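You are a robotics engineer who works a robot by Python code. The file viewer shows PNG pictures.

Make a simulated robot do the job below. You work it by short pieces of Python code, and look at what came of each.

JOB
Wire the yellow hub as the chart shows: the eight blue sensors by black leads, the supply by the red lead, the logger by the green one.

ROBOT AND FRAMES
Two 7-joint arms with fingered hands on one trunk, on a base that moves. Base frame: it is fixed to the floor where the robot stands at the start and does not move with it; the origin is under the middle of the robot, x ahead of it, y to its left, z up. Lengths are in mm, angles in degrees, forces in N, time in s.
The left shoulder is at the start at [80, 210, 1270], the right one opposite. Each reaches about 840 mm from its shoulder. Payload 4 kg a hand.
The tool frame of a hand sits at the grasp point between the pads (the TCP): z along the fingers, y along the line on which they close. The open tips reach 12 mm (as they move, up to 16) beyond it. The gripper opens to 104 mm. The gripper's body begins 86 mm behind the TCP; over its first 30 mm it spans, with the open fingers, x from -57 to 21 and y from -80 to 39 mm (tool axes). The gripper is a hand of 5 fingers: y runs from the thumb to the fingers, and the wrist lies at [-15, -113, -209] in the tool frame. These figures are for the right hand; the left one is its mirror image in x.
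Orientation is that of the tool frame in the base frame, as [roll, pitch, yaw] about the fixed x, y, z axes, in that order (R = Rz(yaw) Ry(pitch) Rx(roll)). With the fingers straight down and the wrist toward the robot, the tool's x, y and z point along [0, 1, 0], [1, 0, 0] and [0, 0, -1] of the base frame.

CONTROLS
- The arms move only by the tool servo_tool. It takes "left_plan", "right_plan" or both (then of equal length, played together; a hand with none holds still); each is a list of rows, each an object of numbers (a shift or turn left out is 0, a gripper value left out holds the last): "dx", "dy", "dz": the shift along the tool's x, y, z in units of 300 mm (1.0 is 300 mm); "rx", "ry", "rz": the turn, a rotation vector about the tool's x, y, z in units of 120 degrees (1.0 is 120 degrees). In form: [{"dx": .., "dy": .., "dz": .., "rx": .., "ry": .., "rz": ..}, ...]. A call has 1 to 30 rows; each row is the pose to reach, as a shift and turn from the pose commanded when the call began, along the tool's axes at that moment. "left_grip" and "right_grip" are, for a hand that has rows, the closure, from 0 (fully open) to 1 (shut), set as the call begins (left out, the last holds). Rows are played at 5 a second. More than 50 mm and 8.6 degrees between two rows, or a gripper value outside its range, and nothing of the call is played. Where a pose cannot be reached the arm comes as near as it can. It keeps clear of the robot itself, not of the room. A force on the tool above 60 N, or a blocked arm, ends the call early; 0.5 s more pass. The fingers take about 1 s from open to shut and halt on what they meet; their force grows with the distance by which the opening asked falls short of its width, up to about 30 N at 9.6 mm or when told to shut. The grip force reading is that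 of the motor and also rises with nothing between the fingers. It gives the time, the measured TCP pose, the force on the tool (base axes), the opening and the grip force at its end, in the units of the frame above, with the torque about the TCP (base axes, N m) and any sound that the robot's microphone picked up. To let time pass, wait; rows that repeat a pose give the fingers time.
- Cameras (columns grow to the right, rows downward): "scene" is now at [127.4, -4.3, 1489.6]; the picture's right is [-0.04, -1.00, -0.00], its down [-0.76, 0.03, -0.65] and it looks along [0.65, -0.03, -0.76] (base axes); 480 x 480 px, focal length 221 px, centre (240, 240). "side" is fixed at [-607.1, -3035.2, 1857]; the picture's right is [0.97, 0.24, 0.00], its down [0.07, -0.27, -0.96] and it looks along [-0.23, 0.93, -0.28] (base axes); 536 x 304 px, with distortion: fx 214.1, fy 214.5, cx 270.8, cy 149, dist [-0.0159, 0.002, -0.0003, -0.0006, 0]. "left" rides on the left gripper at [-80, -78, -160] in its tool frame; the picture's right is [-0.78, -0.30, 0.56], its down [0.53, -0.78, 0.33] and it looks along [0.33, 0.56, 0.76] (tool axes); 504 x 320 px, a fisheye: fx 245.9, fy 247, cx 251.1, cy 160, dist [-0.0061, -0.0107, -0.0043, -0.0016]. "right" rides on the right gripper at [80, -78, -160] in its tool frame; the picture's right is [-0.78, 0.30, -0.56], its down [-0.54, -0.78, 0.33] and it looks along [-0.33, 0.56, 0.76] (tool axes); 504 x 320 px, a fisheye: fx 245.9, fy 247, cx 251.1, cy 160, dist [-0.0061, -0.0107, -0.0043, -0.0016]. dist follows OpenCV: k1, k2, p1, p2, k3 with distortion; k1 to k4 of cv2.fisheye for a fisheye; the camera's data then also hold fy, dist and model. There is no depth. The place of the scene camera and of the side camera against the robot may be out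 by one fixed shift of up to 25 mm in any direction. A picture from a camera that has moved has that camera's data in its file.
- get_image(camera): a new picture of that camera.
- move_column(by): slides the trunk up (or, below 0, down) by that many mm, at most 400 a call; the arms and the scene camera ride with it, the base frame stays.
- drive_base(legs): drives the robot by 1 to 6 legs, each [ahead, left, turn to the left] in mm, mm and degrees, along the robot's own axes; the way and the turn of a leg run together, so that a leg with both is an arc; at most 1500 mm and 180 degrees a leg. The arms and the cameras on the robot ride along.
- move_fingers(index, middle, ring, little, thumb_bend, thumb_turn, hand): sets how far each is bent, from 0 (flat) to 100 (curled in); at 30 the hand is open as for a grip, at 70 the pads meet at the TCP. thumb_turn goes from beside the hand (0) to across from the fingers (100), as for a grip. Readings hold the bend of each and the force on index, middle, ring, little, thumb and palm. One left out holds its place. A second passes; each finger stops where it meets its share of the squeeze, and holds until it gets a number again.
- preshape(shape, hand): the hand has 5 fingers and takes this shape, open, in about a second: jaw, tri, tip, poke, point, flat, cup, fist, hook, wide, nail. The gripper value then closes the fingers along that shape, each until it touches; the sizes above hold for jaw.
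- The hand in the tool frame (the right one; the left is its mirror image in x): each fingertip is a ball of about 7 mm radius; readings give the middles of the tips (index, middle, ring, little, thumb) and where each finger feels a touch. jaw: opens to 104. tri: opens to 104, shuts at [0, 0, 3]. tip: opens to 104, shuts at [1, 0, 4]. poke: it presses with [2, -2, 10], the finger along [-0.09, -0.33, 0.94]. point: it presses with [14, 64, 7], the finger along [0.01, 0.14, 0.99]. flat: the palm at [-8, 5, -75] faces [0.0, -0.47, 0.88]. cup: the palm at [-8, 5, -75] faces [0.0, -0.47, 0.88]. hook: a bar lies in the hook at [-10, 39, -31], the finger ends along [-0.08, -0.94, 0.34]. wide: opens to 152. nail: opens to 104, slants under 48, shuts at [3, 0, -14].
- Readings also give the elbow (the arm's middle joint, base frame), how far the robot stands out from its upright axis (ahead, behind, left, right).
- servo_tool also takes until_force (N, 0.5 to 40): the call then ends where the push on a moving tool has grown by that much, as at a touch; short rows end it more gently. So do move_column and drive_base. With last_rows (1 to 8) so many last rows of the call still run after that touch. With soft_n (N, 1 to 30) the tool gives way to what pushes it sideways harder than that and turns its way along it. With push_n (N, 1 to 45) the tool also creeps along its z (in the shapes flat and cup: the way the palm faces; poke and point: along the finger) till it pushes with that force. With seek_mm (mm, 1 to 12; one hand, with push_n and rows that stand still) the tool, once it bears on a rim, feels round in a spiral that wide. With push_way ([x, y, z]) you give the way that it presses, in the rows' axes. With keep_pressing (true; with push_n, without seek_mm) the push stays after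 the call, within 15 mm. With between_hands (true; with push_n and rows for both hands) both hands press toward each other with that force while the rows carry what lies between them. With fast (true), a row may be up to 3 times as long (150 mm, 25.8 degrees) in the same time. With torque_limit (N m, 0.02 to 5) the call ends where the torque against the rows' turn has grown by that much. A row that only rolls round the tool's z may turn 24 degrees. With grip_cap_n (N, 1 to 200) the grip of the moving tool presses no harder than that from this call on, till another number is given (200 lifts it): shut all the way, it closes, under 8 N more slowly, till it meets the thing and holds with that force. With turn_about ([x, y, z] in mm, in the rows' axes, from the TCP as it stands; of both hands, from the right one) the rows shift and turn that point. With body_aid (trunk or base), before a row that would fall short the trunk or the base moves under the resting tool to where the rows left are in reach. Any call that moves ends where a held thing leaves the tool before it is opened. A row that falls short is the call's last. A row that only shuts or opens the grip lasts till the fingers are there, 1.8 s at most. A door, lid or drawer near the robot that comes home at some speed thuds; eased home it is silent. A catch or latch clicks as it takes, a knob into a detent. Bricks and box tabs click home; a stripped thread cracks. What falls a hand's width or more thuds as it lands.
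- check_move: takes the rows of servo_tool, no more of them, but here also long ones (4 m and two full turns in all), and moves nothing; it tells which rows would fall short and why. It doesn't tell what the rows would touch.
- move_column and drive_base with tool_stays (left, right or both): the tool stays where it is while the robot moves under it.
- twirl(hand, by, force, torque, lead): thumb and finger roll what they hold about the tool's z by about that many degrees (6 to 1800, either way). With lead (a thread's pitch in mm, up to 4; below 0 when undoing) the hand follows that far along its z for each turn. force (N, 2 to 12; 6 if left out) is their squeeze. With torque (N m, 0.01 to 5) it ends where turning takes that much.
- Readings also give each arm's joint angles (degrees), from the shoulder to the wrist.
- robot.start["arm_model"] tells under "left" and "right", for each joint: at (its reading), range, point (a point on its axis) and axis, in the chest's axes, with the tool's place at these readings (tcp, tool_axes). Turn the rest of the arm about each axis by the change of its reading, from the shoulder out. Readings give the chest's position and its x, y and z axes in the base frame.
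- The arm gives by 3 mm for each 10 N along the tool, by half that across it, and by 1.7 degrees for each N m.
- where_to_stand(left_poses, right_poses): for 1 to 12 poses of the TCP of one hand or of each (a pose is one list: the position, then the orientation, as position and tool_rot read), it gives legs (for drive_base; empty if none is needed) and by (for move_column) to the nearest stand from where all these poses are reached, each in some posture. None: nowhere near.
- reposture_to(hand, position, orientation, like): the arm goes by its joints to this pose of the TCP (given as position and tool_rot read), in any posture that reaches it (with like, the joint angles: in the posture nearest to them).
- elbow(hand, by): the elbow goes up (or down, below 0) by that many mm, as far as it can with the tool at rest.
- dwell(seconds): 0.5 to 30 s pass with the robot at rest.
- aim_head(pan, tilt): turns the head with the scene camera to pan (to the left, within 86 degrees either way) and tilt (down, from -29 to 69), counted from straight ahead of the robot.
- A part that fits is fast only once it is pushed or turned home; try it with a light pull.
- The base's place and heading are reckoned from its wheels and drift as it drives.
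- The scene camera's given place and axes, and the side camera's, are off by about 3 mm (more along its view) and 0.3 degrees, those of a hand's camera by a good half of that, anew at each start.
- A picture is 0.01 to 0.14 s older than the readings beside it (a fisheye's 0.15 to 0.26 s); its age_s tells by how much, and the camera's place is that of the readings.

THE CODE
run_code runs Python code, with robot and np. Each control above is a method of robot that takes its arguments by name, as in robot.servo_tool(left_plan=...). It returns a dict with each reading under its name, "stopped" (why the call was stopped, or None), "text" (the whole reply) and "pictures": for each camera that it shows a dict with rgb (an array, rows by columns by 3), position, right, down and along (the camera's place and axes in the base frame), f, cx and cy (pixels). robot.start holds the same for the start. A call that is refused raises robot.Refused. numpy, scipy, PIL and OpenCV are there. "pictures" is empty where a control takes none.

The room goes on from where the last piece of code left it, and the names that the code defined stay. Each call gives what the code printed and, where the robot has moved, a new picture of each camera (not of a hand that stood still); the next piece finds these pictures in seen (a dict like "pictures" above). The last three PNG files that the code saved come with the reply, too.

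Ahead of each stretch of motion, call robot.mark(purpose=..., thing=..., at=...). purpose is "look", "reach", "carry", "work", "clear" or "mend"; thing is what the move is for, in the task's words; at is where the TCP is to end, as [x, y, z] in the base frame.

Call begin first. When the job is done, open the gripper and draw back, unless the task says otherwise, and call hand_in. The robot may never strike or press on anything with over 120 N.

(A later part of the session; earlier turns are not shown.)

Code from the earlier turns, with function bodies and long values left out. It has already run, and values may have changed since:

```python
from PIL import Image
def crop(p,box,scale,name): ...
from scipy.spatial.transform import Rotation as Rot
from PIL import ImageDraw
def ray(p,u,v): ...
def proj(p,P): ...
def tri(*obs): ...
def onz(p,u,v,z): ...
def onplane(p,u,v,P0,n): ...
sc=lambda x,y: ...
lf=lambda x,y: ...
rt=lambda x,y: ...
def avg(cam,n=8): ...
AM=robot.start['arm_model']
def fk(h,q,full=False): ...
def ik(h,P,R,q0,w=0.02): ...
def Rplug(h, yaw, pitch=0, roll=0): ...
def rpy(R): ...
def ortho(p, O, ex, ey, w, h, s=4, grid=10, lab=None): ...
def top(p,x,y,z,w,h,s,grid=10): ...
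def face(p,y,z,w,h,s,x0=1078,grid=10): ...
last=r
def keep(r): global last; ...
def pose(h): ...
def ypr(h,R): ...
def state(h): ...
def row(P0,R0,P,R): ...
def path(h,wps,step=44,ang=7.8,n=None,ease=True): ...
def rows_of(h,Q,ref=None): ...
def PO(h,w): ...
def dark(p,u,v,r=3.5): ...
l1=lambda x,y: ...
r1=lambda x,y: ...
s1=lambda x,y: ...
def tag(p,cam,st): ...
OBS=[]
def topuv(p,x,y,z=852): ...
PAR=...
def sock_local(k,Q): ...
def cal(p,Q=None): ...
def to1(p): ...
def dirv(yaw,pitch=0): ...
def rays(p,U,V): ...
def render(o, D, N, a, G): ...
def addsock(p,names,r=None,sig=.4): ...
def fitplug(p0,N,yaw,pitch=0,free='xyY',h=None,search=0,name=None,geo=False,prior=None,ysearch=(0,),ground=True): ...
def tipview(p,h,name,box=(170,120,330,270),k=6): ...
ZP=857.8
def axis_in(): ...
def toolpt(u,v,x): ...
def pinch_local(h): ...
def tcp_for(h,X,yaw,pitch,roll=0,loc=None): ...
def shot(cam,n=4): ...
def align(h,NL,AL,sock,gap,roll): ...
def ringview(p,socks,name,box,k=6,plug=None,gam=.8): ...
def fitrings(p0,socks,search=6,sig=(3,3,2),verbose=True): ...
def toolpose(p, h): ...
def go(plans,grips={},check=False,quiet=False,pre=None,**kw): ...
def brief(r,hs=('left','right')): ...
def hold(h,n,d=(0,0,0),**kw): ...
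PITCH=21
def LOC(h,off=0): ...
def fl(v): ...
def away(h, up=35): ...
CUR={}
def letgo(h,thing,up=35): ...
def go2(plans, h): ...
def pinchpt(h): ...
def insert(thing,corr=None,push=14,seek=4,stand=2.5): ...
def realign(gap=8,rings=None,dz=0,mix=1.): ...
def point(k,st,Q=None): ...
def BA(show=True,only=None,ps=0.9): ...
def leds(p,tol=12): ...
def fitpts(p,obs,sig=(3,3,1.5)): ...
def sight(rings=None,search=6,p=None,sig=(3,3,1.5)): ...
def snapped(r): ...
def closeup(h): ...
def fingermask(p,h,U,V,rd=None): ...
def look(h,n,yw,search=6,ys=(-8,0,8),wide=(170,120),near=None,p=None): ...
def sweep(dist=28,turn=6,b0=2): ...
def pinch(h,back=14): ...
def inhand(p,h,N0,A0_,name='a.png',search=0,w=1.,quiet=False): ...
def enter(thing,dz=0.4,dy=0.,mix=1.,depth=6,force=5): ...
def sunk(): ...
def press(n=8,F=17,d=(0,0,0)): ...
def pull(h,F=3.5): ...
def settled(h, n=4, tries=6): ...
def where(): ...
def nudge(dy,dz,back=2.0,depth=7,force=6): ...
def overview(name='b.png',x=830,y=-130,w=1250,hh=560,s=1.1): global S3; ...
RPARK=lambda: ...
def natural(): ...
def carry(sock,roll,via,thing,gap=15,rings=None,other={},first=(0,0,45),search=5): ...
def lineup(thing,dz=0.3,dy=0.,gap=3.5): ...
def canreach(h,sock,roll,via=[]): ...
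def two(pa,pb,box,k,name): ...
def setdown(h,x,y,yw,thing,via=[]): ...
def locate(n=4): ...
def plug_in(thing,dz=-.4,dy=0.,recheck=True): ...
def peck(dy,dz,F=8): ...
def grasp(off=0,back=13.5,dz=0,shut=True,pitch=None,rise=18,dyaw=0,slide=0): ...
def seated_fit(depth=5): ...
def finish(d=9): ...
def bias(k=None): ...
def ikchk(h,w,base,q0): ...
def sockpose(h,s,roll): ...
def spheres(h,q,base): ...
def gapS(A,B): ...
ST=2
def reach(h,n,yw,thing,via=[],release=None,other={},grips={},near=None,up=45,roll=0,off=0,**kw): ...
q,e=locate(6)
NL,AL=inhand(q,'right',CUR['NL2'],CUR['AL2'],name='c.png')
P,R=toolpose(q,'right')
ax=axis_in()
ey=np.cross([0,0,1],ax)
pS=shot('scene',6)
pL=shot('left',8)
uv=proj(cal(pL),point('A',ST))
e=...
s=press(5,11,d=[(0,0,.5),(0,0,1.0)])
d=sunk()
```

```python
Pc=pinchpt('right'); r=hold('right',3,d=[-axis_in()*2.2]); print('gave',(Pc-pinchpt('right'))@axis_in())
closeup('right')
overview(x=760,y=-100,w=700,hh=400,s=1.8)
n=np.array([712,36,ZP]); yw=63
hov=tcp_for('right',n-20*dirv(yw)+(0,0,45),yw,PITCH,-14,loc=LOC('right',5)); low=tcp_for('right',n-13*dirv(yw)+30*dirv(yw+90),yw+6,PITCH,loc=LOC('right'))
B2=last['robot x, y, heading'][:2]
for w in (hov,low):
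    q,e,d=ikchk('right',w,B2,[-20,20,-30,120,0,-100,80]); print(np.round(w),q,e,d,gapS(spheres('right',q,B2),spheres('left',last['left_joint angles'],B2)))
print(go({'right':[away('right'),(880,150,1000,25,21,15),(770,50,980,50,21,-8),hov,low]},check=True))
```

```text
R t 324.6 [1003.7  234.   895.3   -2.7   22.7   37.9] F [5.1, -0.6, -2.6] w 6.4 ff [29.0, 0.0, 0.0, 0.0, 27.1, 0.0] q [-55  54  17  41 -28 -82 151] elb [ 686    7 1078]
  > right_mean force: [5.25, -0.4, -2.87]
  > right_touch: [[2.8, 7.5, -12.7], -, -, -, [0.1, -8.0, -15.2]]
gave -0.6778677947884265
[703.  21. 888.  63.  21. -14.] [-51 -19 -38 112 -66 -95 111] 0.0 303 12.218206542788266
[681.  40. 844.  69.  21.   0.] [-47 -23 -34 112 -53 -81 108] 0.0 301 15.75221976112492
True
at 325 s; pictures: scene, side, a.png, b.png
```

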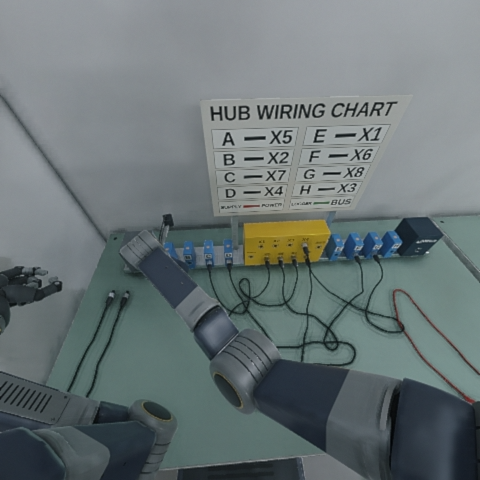

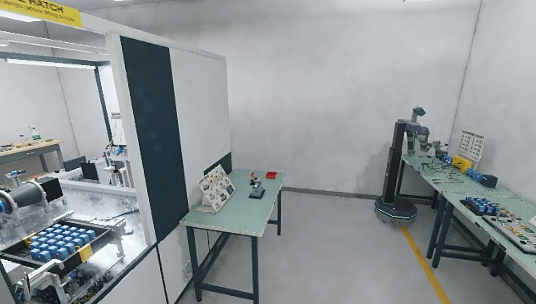

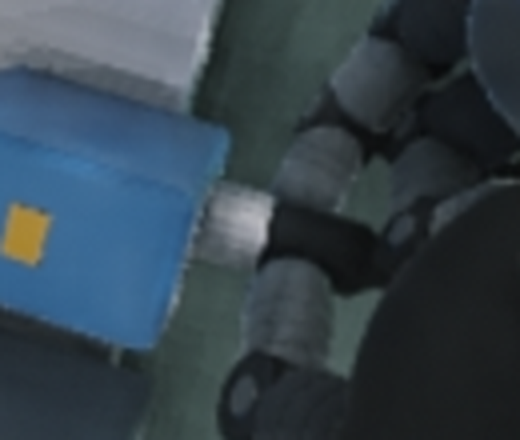

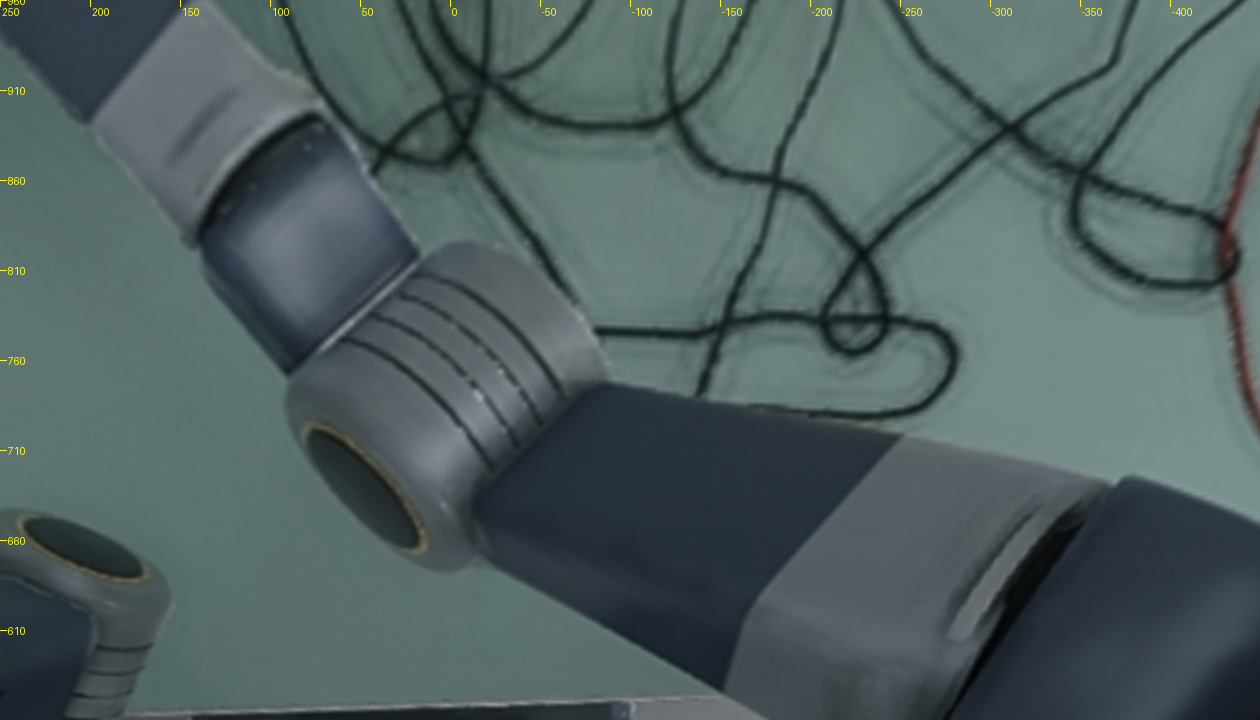

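```python
reach('right',(712,36),63,'black lead for sensor H',via=[(880,150,990,25,21,15),(770,45,965,52,21,-8)],release='right',roll=-14,off=5,near=11)
```

```text
R t 329.1 [700.2  20.8 888.   63.2  20.9 -13.9] F [-0.1, 0.1, -1.0] w 23.3 ff [0.0, 0.0, 0.0, 0.1, 0.0, 0.0] q [ -84  -15  -14  112  -59 -105  116] elb [ 551 -282  984]
plug (array([712.7,  39.5, 857.8]), 56.83994819221994, 0.0)
at 329 s; pictures: scene, right, side, a.png
```

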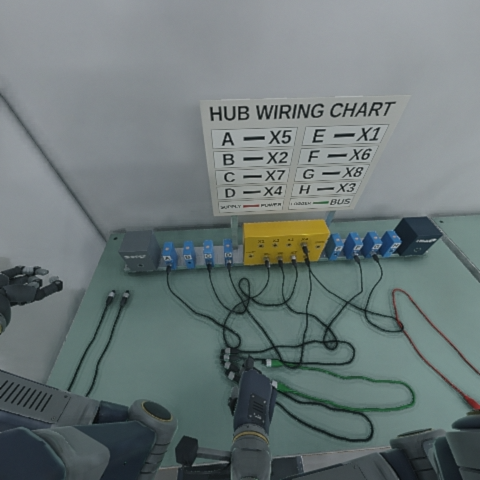

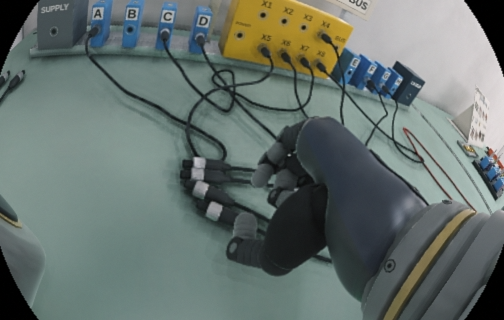

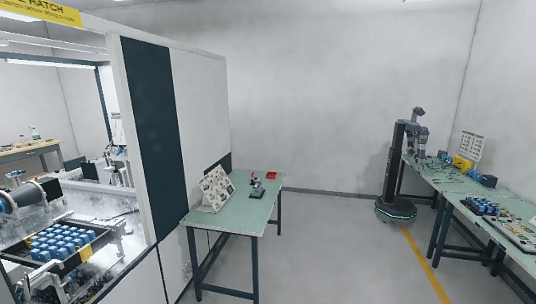

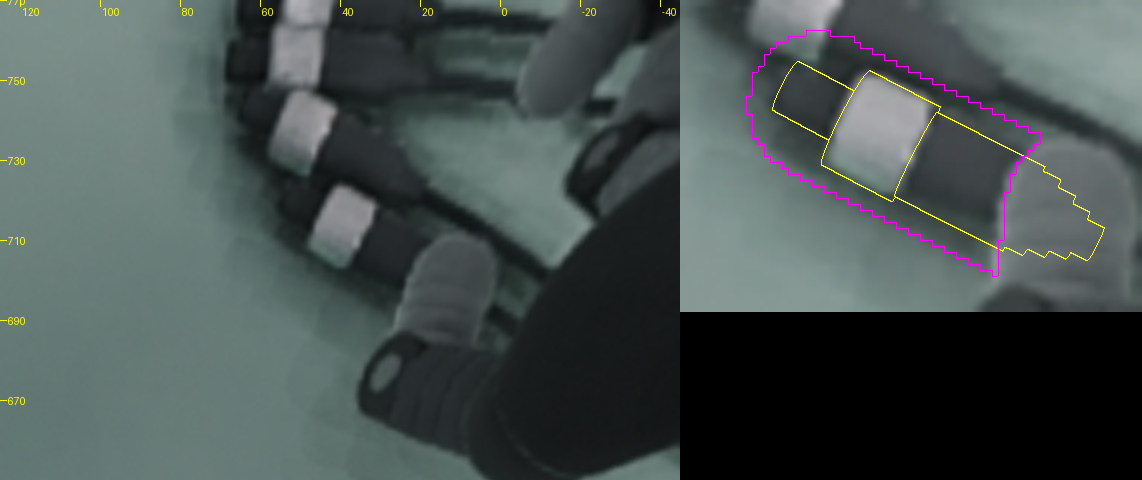

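```python
CUR['yw']=58.5
sweep(28,6,16)
```

```text
R t 331.6 [678.8  45.9 845.   64.4  21.1   0.1] F [1.0, 0.6, 0.0] w 23.3 ff [0.0, 0.1, 0.0, 0.0, 0.0, 0.1] q [-80 -15 -13 111 -45 -95 120] elb [ 547 -280  987]
plug (array([686.6,  55.8, 857.8]), 67.4131295333982, 0.0)
at 332 s; pictures: scene, right, side, a.png
```

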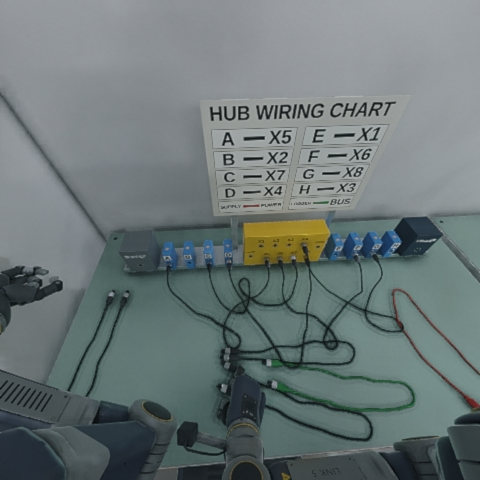

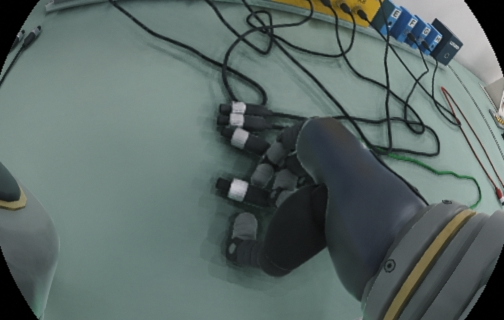

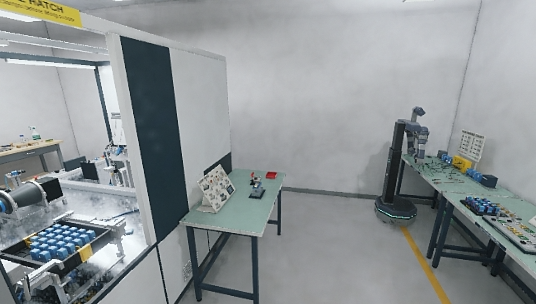

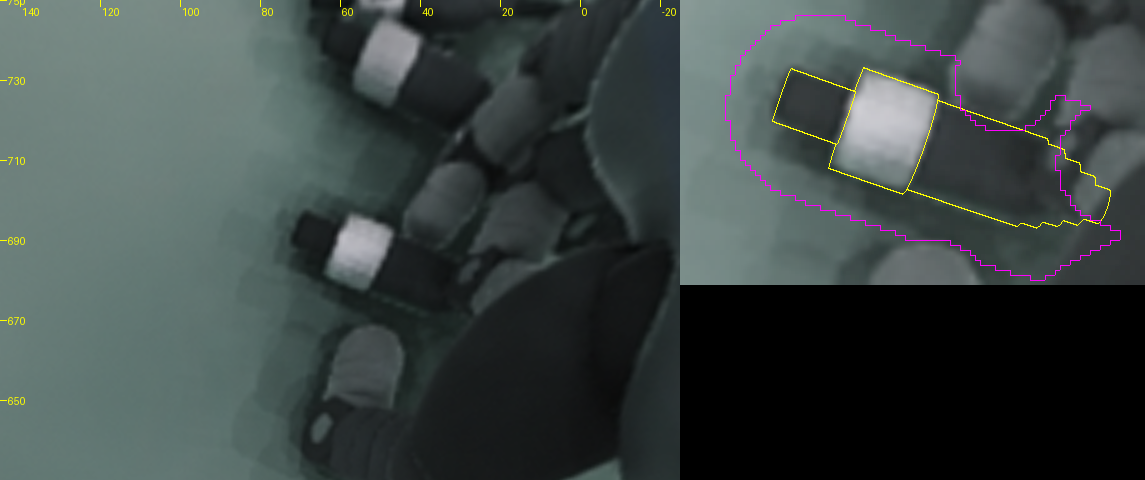

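```python
if grasp(rise=1,off=3,dyaw=-1,back=14.5):
    print(carry('X3',-17,[(725,20,985,58,21,-3),(830,-70,1045,35,21,-8),(910,-130,1000,10,21,-14)],'black lead for sensor H, to hub socket X3',rings=['X3','X2','X1'],first=(0,0,50)))
```

```text
R t 332.3 [682.9  44.3 843.7  66.3  21.    0. ] F [-0.5, 0.5, 1.1] w 23.3 ff [0.4, 0.0, 0.0, 0.0, 0.5, 0.0] q [-79 -17 -12 111 -45 -93 118] elb [ 544 -288  987]
  > right_touch: [[-2.7, 18.3, -7.8], -, -, -, [-2.2, -22.1, -6.9]]
R t 334.6 [682.8  44.6 843.6  66.3  21.    0. ] F [0.6, -0.1, 3.9] w 9.6 ff [7.6, 0.1, 0.0, 0.1, 5.2, 0.0] q [-79 -17 -12 111 -45 -93 118] elb [ 544 -288  987]
  > right_mean force: [0.11, -0.67, 3.18]
  > right_touch: [[1.6, 9.2, -10.3], -, -, -, [2.4, -7.7, -13.8]]
in hand: nut [16.9 -1.6 -9.4] skew 0.5
R t 340.0 [ 984.4 -152.7  951.9    4.1   20.4  -16.8] F [-0.9, -0.1, -0.5] w 7.7 ff [19.1, 0.1, 0.1, 0.0, 18.8, 0.1] q [ 104  -43 -106   86  -94  -76   94] elb [ 588   14 1046]
  > right_touch: [[2.5, 5.8, -13.5], -, -, -, [3.5, -7.9, -14.2]]
camera shift [ 1.4 -2.4  0.3] {'X3': 0.24, 'X2': 0.75, 'X1': 0.62}
nut [ 996.6 -148.8  964.7] yaw 4.2 pitch -0.8 | tool nut [16.9  0.  -9.9] tip [31.9 -0.1 -4. ] lean 21.4 skew -0.4
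tip - socket (along,left,up) [-15.6  -0.3  -1.9]
None
at 340 s; pictures: scene, right, side, c.png, a.png
```

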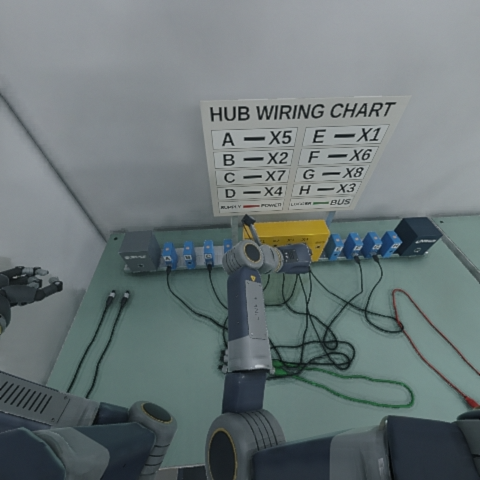

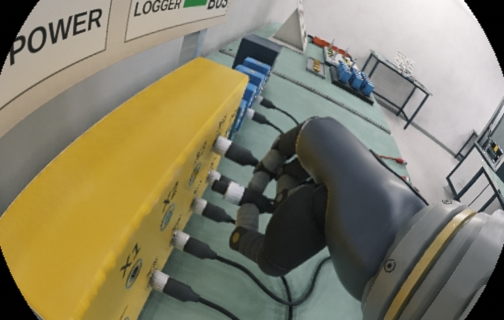

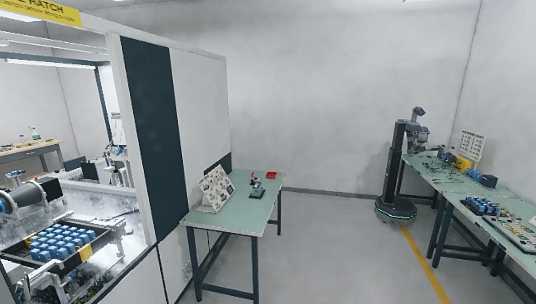

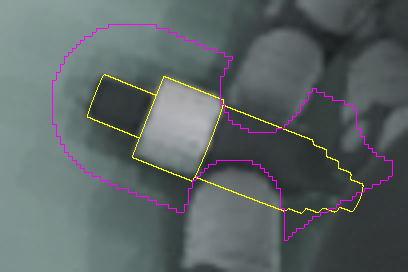

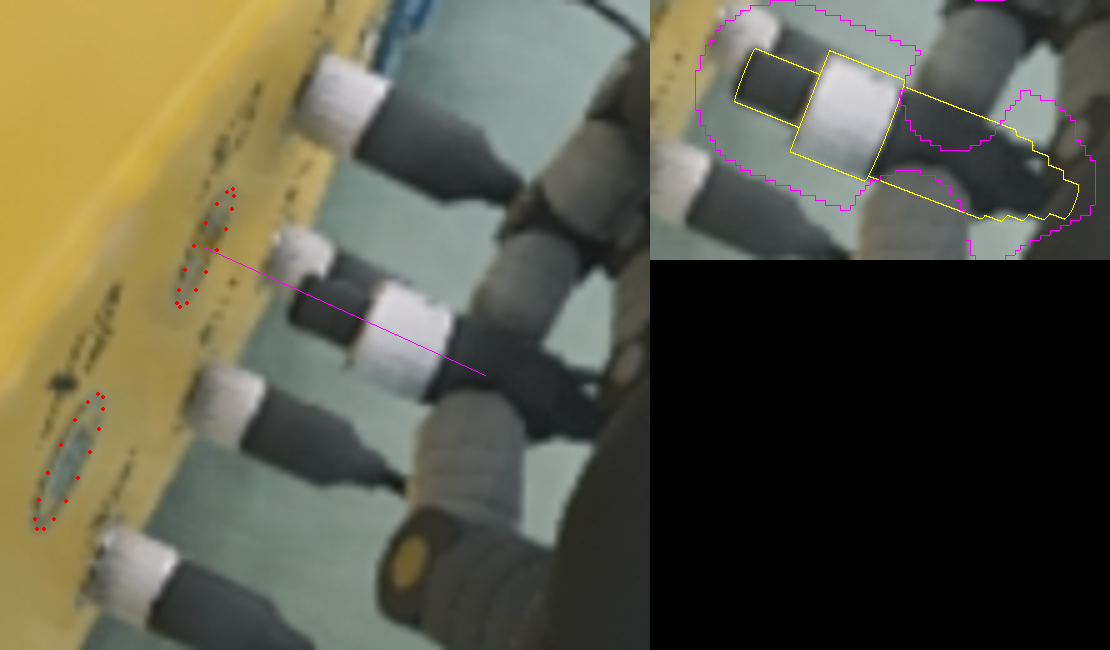

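```python
ok=go({'right':[state('right')+np.r_[45*axis_in(),0,0,0]]},check=True); print(ok)
if ok: print(plug_in('black lead into hub socket X3',**bias(1.2)))
```

```text
2 rows: right hand would fall short: row 2 (row 2: joint 1 at its end (1 is at the shoulder); short by 23.0 mm and 0.0 degrees; another posture of the arm reaches the last pose; with body_aid the robot looks for a place from which the rows are in reach)
right fingertips at the last pose, as now bent (base frame): [[1028.0, -157.0, 969.0], [999.0, -137.0, 1002.0], [980.0, -136.0, 1001.0], [968.0, -136.0, 1002.0], [1026.0, -135.0, 963.0]]
False
at 340 s; pictures: scene, side
```

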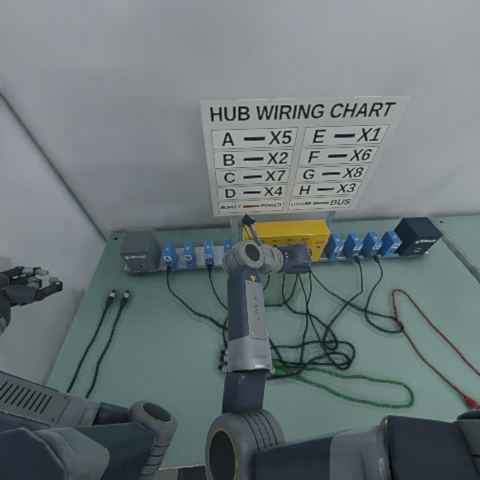

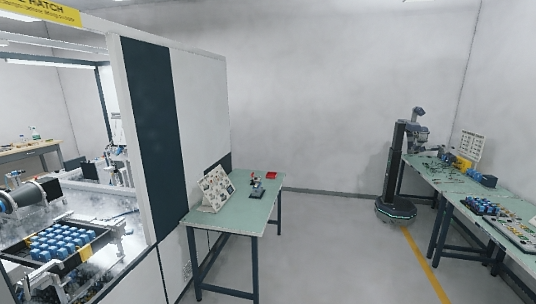

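```python
def nulltrace(h,q,sign,n=60,ds=4):
    q=np.array(q,float); P0,R0=fk(h,q); lo,hi=np.array(AM[h]['range']).T; out=[]; prev=None
    for i in range(n):
        P,R,pts,axs=fk(h,q,True); J=np.array([np.r_[np.cross(a,P-p)/300,a] for p,a in zip(pts,axs)]).T
        v=np.linalg.svd(J)[2][-1]
        if prev is None: v*=sign*np.sign(v[0])
        elif v@prev<0: v=-v
        prev=v; e=np.r_[(P0-P)/300,Rot.from_matrix(R0@R.T).as_rotvec()]
        out.append((q.copy(),pts[3]+np.r_[last['robot x, y, heading'][:2],1270])); q=q+v*ds+np.degrees(np.linalg.pinv(J)@e)
        if (q<lo).any() or (q>hi).any(): break
    return out
for s in(1,-1):
    for q,e in nulltrace('right',last['right_joint angles'],s)[::4]: print(s,np.round(q).astype(int),np.round(e))
print(ikchk('right',state('right'),last['robot x, y, heading'][:2],[-43,26,8,69,-61,-103,116]))
```

```text
1 [ 104  -43 -106   86  -94  -76   94] [ 589.   10. 1046.]
-1 [ 104  -43 -106   86  -94  -76   94] [ 589.   10. 1046.]
-1 [ 102  -50  -97   86 -102  -69   95] [ 587.   39. 1074.]
-1 [ 102  -57  -89   86 -111  -62   98] [ 590.   63. 1108.]
-1 [ 103  -64  -81   86 -121  -55  101] [ 598.   82. 1142.]
(array([ -37,   24,    9,   85,  -63, -103,  100]), 0.0, 416)
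at 340 s; pictures: none, as the robot has not moved
```

```python
B2=last['robot x, y, heading'][:2]; o=np.r_[B2,1270]; q0=np.array(last['right_joint angles'])
for back in(0,60):
    w=state('right')-np.r_[back*axis_in(),0,0,0]; qa,_,_=ikchk('right',w,B2,q0); qb,e,_=ikchk('right',w,B2,[-37,24,9,85,-63,-103,100])
    print(qa,qb,[np.round(fk('right',qa*(1-f)+qb*f)[0]+o).astype(int).tolist() for f in np.linspace(0,1,7)])
w=state('right')+np.r_[45*axis_in(),0,0,0]
for dx,dy,th in[(0,0,0),(30,0,0),(0,0,8),(0,0,12),(0,-40,0),(0,40,0)]:
    R=Rot.from_euler('z',-th,degrees=True).as_matrix(); w2=w.copy(); w2[:3]=R@(w[:3]-o-(dx,dy,0))+o; w2[3]-=th
    print(dx,dy,th,ikchk('right',w2,B2,q0))
for dz in(-60,-30,30,60): print(dz,ikchk('right',w-(0,0,dz,0,0,0),B2,q0))
for ro in(-10,0,-25): print('roll',ro,ikchk('right',np.r_[w[:5],ro],B2,q0))
```

```text
[ 104  -44 -105   85  -96  -74   95] [ -37   24    9   85  -63 -103  100] [[987, -153, 953], [883, -160, 847], [830, -227, 811], [845, -291, 829], [902, -305, 876], [960, -256, 924], [986, -151, 954]]
[ 89 -38 -99  97 -92 -80  94] [ -41   15    7   97  -63 -110  100] [[926, -157, 957], [857, -175, 888], [827, -221, 867], [840, -259, 879], [876, -263, 909], [911, -227, 938], [925, -155, 955]]
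0 0 0 (array([ 104,  -57,  -90,   82, -113,  -59,  100]), 29.4, 426)
30 0 0 (array([ 104,  -58,  -90,   83, -112,  -61,   99]), 4.7, 424)
0 0 8 (array([ 104,  -50,  -90,   91, -104,  -62,   97]), 36.1, 393)
0 0 12 (array([104, -46, -90,  94, -99, -64,  95]), 38.8, 378)
0 -40 0 (array([ 104,  -61,  -90,   76, -119,  -63,  105]), 24.7, 447)
0 40 0 (array([ 104,  -53,  -90,   87, -106,  -56,   95]), 36.9, 405)
-60 (array([ 104,  -63,  -94,   87, -115,  -61,   93]), 29.4, 408)
-30 (array([ 104,  -62,  -90,   85, -116,  -59,   97]), 28.8, 416)
30 (array([ 104,  -53,  -90,   79, -110,  -59,  103]), 30.7, 436)
60 (array([ 104,  -49,  -90,   76, -108,  -59,  107]), 33.0, 447)
roll -10 (array([ 104,  -58,  -90,   86, -104,  -58,   94]), 33.5, 410)
roll 0 (array([104, -59, -90,  92, -92, -59,  86]), 42.8, 388)
roll -25 (array([ 104,  -56,  -90,   77, -122,  -61,  107]), 27.1, 443)
at 340 s; pictures: none, as the robot has not moved
```

```python
p0=robot.start['pictures']['scene']; im=Image.fromarray(p0['rgb']).resize((1200,1200),Image.BICUBIC).point(lambda v:255*(v/255)**.7); d=ImageDraw.Draw(im)
for z,c in((0,(255,0,0)),(250,(0,255,0))):
    a=np.radians(np.arange(0,361,10)); uv=proj(p0,np.c_[520+270*np.cos(a),22+270*np.sin(a),z+0*a])*2.5; d.line([tuple(u) for u in uv],fill=c)
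im.save('a.png')
ps=shot('side',6); crop(ps,(360,90,500,280),6,'b.png')
```

```text
at 340 s; pictures: a.png, b.png
```

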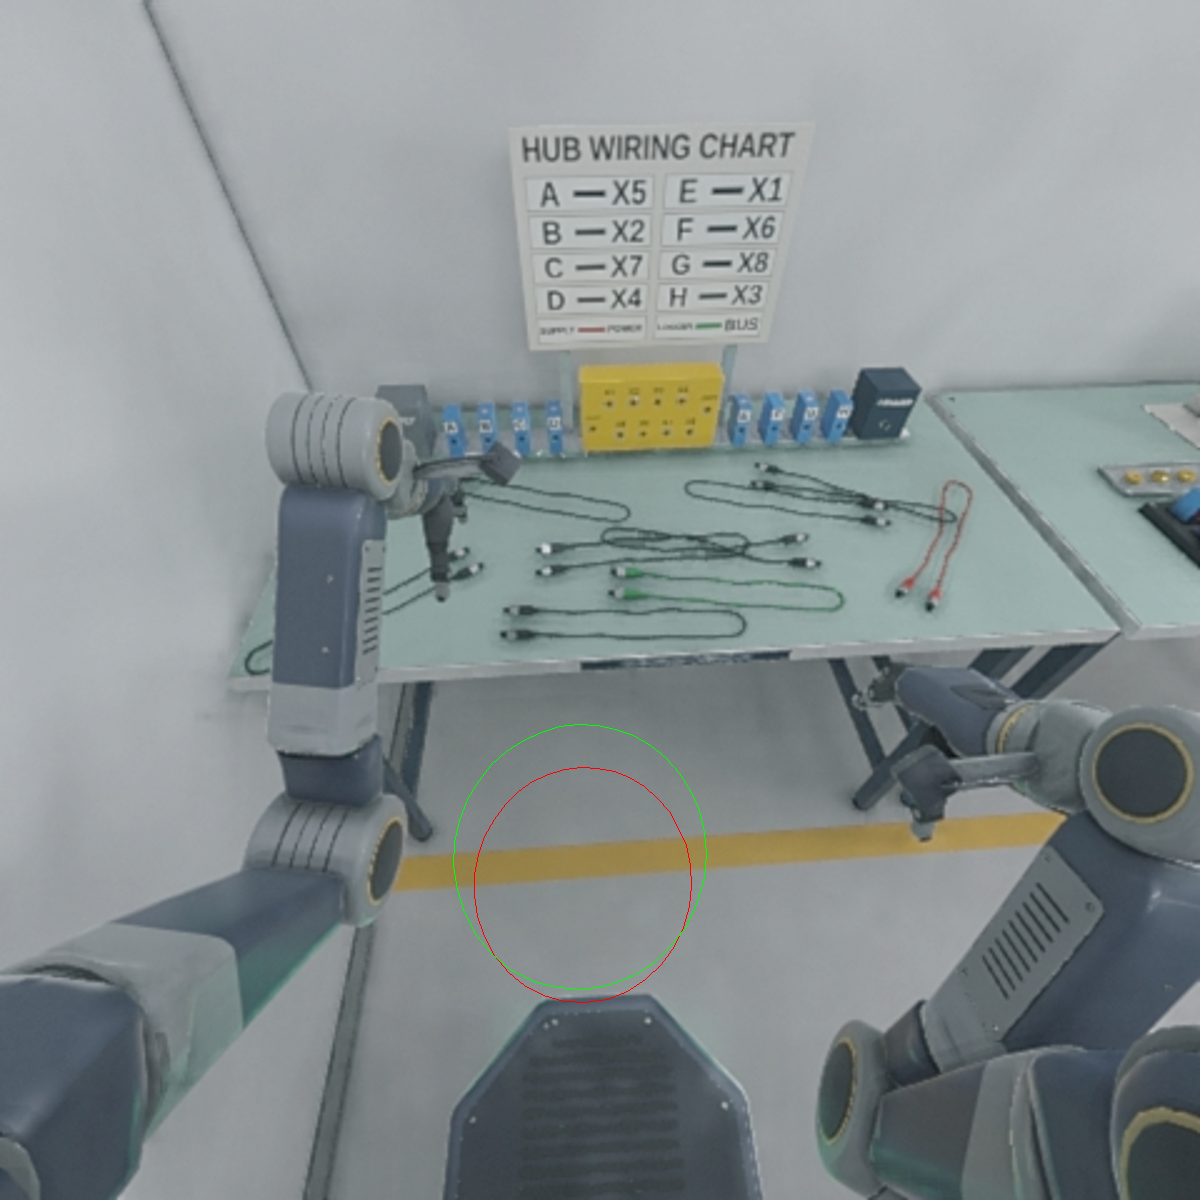

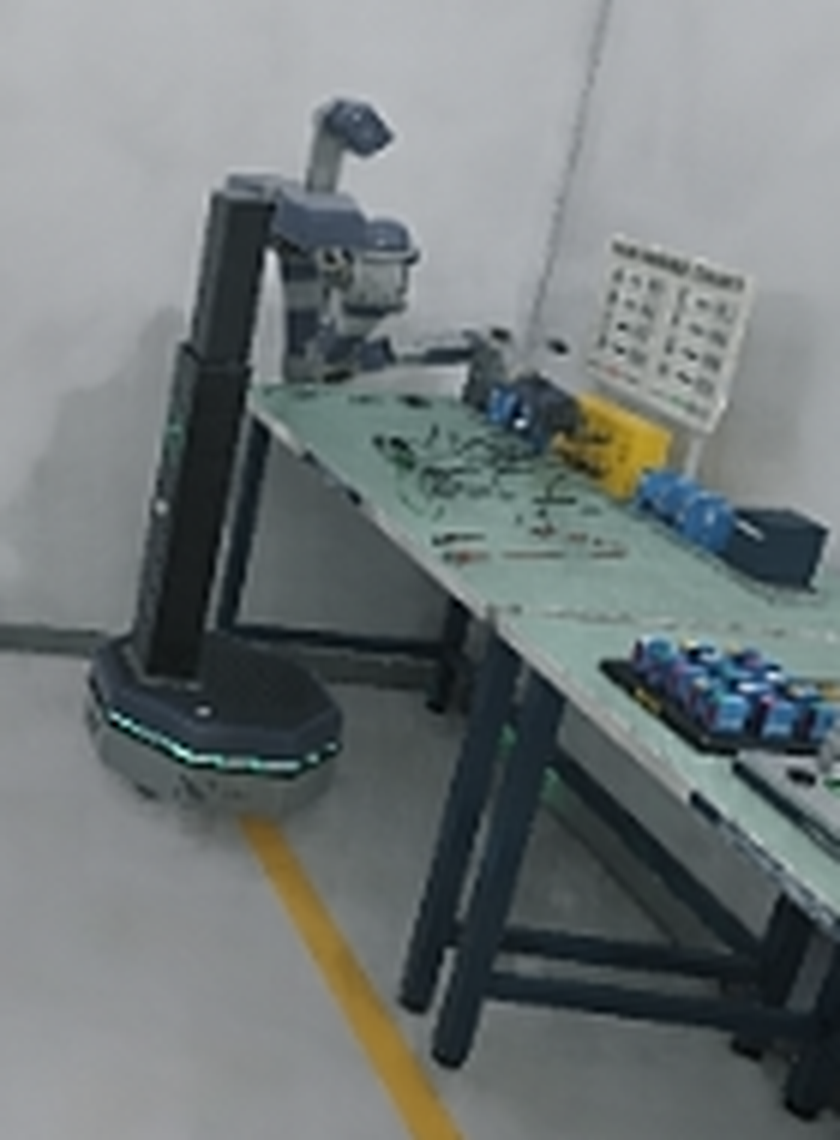

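```python
robot.mark(purpose='carry',thing='black lead for sensor H, to hub socket X3',at=fl(pose('right')[0]+25*axis_in()))
r=keep(robot.drive_base(legs=[[42,0,0]],tool_stays='right')); brief(r); print(last['robot x, y, heading'])
ST=3; PAR['s3']=PAR['s2'].copy()
pS=shot('scene',6); pL=shot('left',6)
for p in (pS,pL):
    o=leds(p); print([x[0] for x in o])
    for x in o: OBS.append((p,x[0],x[1],x[2],.4))
BA(only=['s3'],show=False); print(PAR['s3'])
CUR['NL'],CUR['AL']=CUR['NL2'],CUR['AL2']
sight(CUR['rings'],p=settled('right',6),search=5)
print(go({'right':[state('right')+np.r_[42*axis_in(),0,0,0]]},check=True))
```

```text
L t 342.1 [ 920.8  407.9 1070.6  -30.1   54.8   -0.1] F [0.8, -0.3, -0.8] w 22.3 ff [0.0, 0.0, 0.0, 0.0, 0.0, 0.0] q [-29  12  91 130  34 -86  25] elb [642 184 974]
R t 342.1 [ 982.3 -151.9  951.6    4.3   20.5  -16.8] F [0.6, -0.3, -0.2] w 8.0 ff [12.0, 0.0, 0.0, 0.0, 11.8, 0.0] q [  93  -38 -101   94  -92  -79   94] elb [ 592   -4 1033]
  > right_touch: [[3.0, 6.0, -13.7], -, -, -, [3.1, -9.1, -13.9]]
[517.0, 26.5, 0.3]
['lA', 'lB', 'lC', 'lE', 'lF', 'lG', 'lH']
['lA', 'lB']
[ 0.8 -0.6  0.3]
camera shift [-0.2  1.2 -0.1] {'X3': 0.29, 'X2': 0.73, 'X1': 0.68}
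nut [ 995.3 -144.1  964.5] yaw 4.7 pitch -2.3 | tool nut [17.  -0.7 -9.9] tip [31.9 -1.  -3.6] lean 22.6 skew -1.1
tip - socket (along,left,up) [-18.    0.9  -2.5]
True
at 342 s; pictures: scene, left, side, a.png
```

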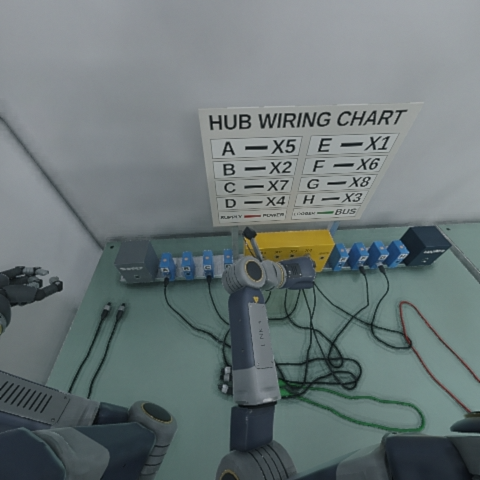

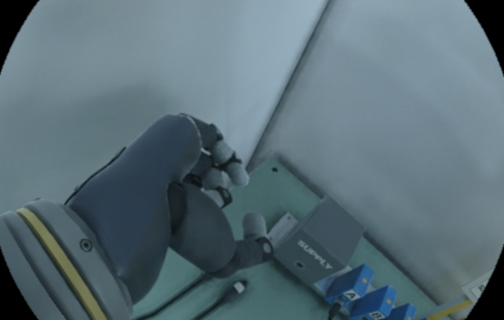

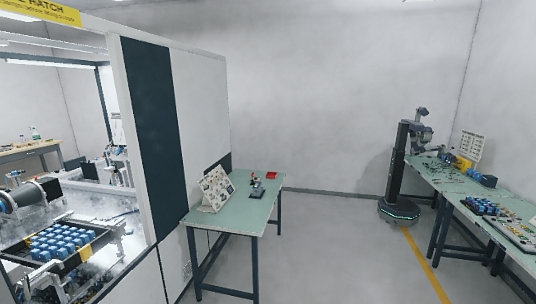

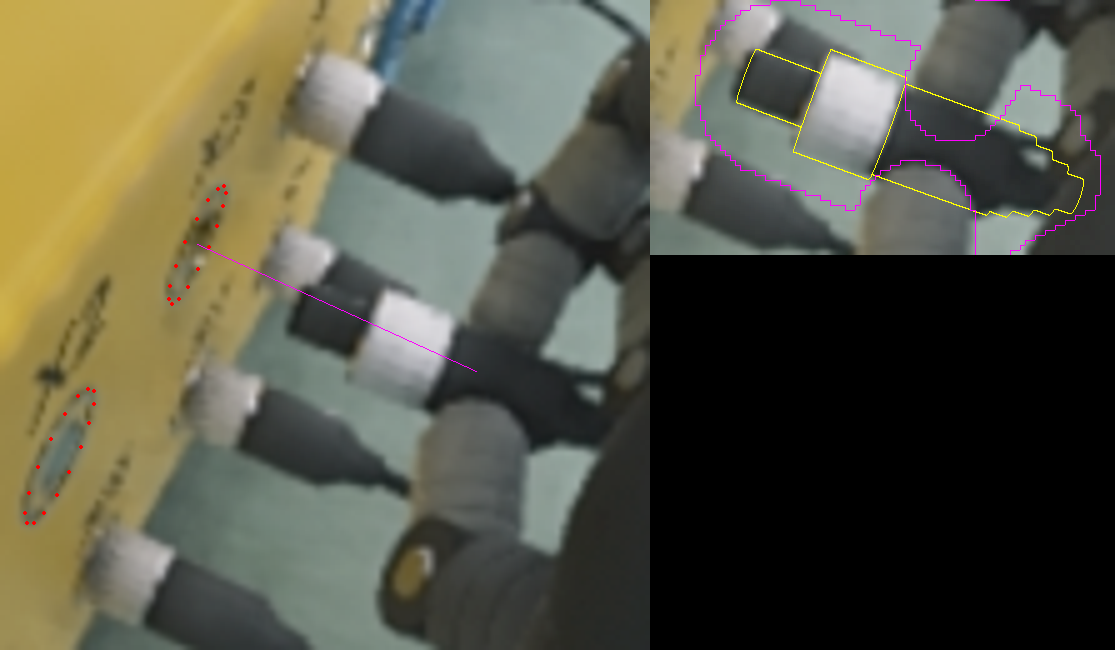

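```python
print(plug_in('black lead into hub socket X3',**bias(1.2)))
```

```text
R t 342.9 [ 996.9 -150.4  952.7    0.8   22.8  -17.1] F [0.3, 0.5, -0.6] w 8.0 ff [12.0, 0.0, 0.0, 0.1, 11.8, 0.0] q [  97  -40 -104   90  -94  -79   98] elb [ 602    4 1038]
  > right_touch: [[3.3, 6.0, -12.7], -, -, -, [3.2, -9.5, -14.7]]
camera shift [ 1.6  0.4 -0.8] {'X3': 0.37, 'X2': 0.6, 'X1': 0.7}
after line-up [-4.3  0.7  0.7]
R t 344.9 [1003.5 -149.3  953.3    0.7   22.7  -17.3] F [-4.3, 0.8, -1.2] w 8.1 ff [25.1, 0.0, 0.0, 0.0, 24.8, 0.0] q [ 100  -41 -104   88  -95  -78   98] elb [ 612    7 1040]
  > right_mean force: [-2.39, -0.34, -0.55]
  > right_touch: [[3.3, 6.0, -13.4], -, -, -, [2.6, -8.2, -12.5]]
nose at (depth,left,up) [ 3.1  0.7 -0.6]
False
at 345 s; pictures: scene, right, side, a.png
```

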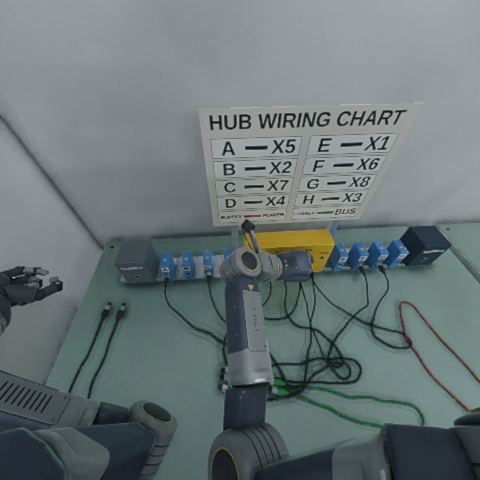

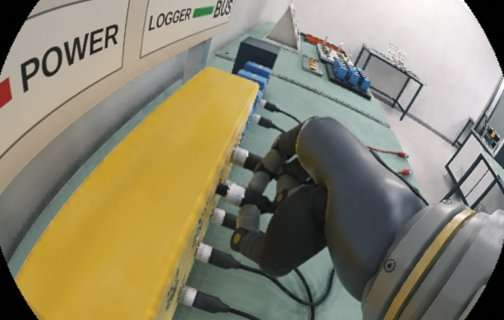

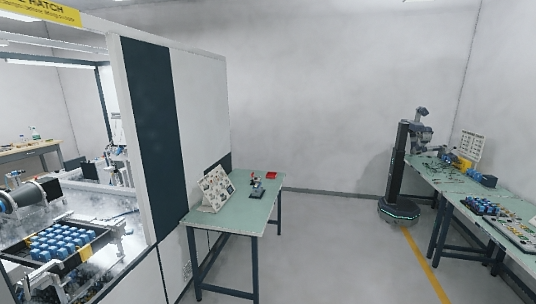

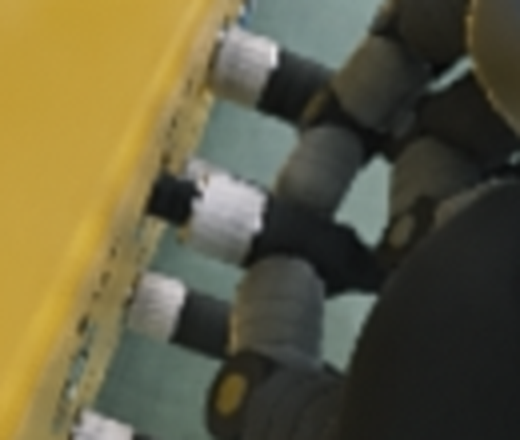

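```python
def more():
    s=press(5,11,d=[(0,0,.5),(0,0,1.0)]); d=sunk()
    if s: closeup(CUR['h']); return CUR['pull']>1.5
    if d>6: return finish(d)
    closeup(CUR['h']); return False
print(more())
```

```text
R t 346.2 [1006.8 -151.1  953.6    0.7   22.7  -17.3] F [-8.1, -0.8, -1.4] w 7.9 ff [26.9, 0.1, 0.1, 0.0, 26.3, 0.1] q [ 101  -42 -105   88  -96  -78   98] elb [ 613   10 1042]
  > right_mean force: [-7.23, -0.1, -1.28]
  > right_touch: [[3.6, 6.1, -13.4], -, -, -, [2.6, -7.4, -12.8]]
nose at (depth,left,up) [ 6.3 -1.2 -0.3]
nose at (depth,left,up) [ 6.3 -1.2 -0.3]
R t 348.2 [1012.2 -151.4  956.4    0.3   22.7  -17.3] F [-22.5, 0.0, -2.2] w 7.9 ff [27.4, 0.0, 0.0, 0.0, 29.9, 0.0] q [ 103  -43 -106   86  -96  -78   99] elb [ 622   13 1046]
  > right_mean force: [-21.33, 0.06, -1.96]
  > right_touch: [[2.5, 5.2, -11.9], -, -, -, [-0.7, -7.1, -14.0]]
nose at (depth,left,up) [11.8 -1.9  2.5]
False
at 348 s; pictures: scene, right, left, side, a.png
```

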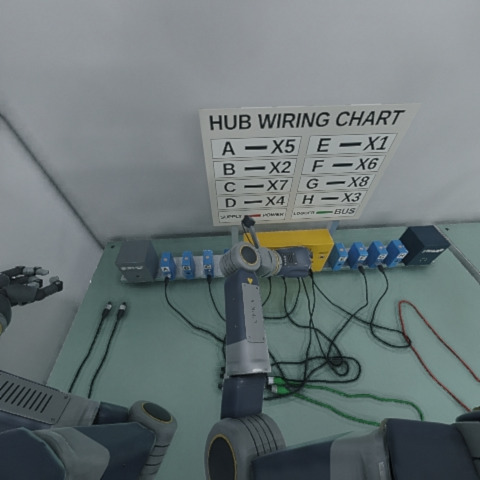

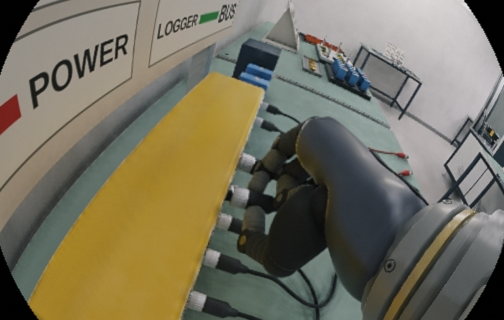

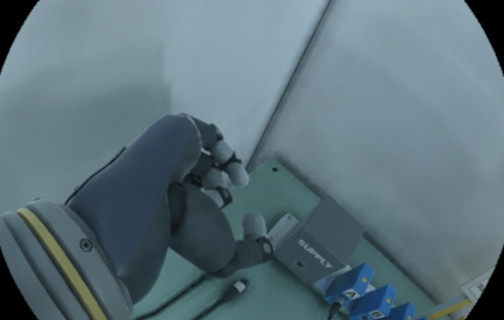

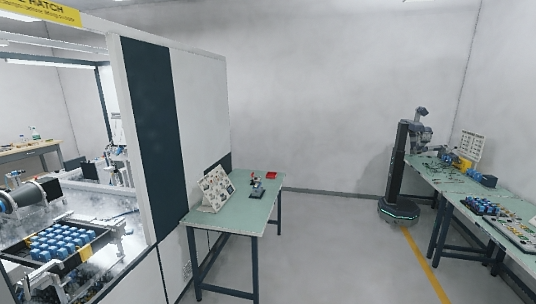

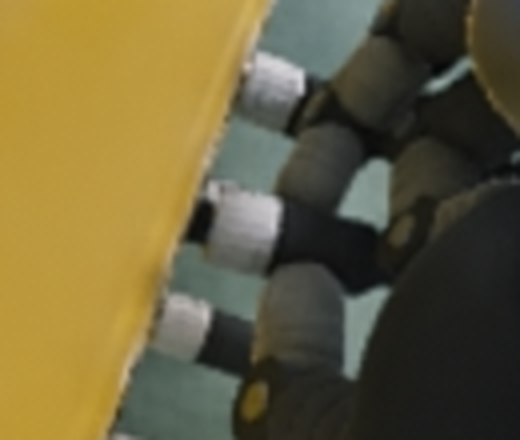

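```python
p=shot('right',6); q=dict(p); q['position']=p['position']+np.array([1.6,.4,-.8]); q['dshift']=np.array([1.6,.4,-.8])
NL,AL=inhand(q,'right',CUR['NL2']-3*CUR['AL2'],CUR['AL2'],name='c.png',w=.5); P,R=toolpose(q,'right'); ax=axis_in(); ey=np.cross([0,0,1],ax)
e=P+R@(NL+16.2*AL)-point('X3',ST); print([e@ax,e@ey,e[2]])
uv=proj(cal(q),point('X3',ST)); ringview(q,['X3','X4','X6'],'a.png',(int(uv[0]-45),int(uv[1]-55),int(uv[0]+65),int(uv[1]+75)),k=7)
print(last['right_wrist_torque'])
```

```text
nut [1014.4 -144.5  966.3] yaw -14.3 pitch -30.6 | tool nut [  6.9  -1.4 -10.5] tip [15.8 -0.5  3. ] lean 56.2 skew 5.9
[np.float64(-1.5839441988181973), np.float64(-4.724758687150596), np.float64(-8.248891989750632)]
[-0.04, -0.25, 0.04]
at 348 s; pictures: c.png, a.png
```

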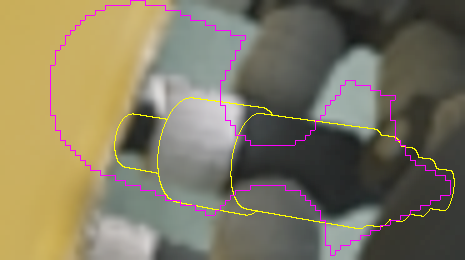

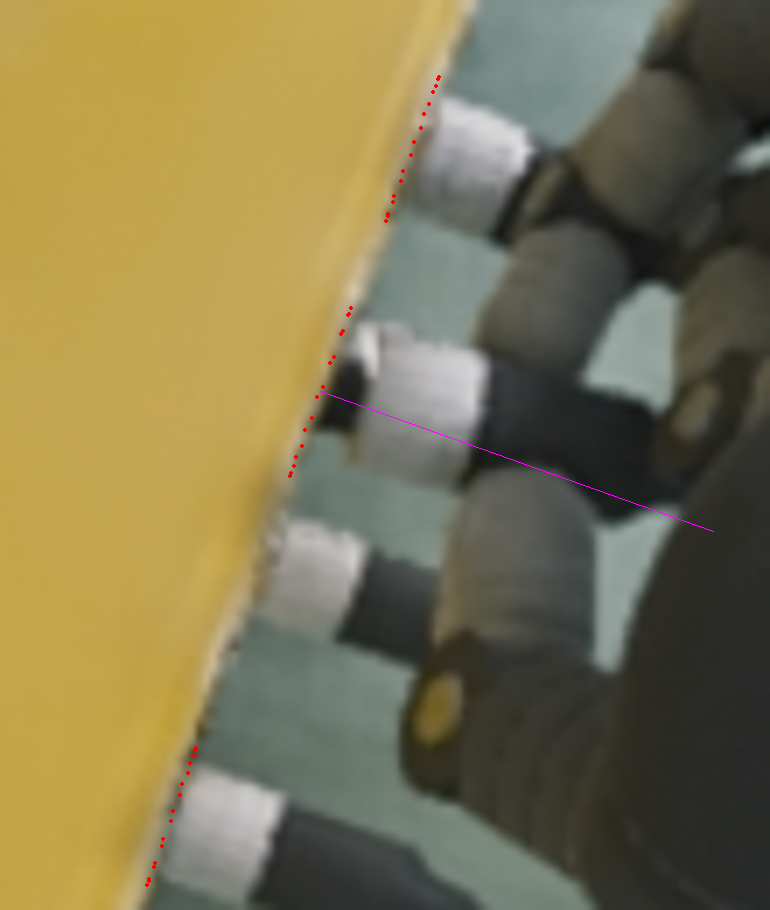

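```python
s=press(5,13,d=[(0,1,-1),(0,2,-2),(0,2.6,-2.4)])
if not s: s=press(7,25)
closeup('right'); print(s,CUR['pull'])
```

```text
R t 349.6 [1014.3 -149.1  954.4    0.4   23.   -17.1] F [-11.0, -2.0, 0.3] w 7.9 ff [29.7, 0.1, 0.1, 0.0, 27.5, 0.0] q [ 102  -42 -106   86  -96  -78   99] elb [ 622   11 1046]
  > right_mean force: [-10.52, -2.19, 1.09]
  > right_touch: [[3.4, 7.2, -13.7], -, -, -, [0.4, -7.6, -13.9]]
  > heard: snap
nose at (depth,left,up) [13.9  0.4  0.6]
R t 350.6 [1013.1 -148.8  954.6    0.9   22.9  -17.2] F [6.9, -1.8, 1.5] w 7.4 ff [27.7, 0.0, 0.1, 0.1, 24.6, 0.0] q [ 101  -42 -105   87  -96  -78   99] elb [ 615    9 1046]
  > right_mean force: [6.03, -2.52, 1.19]
  > right_touch: [[4.3, 7.7, -12.3], -, -, -, [2.9, -8.2, -13.9]]
pull 5.9 N, gave 1.2 mm of 9.4
True 5.9478902652609555
at 351 s; pictures: scene, left, side, a.png
```

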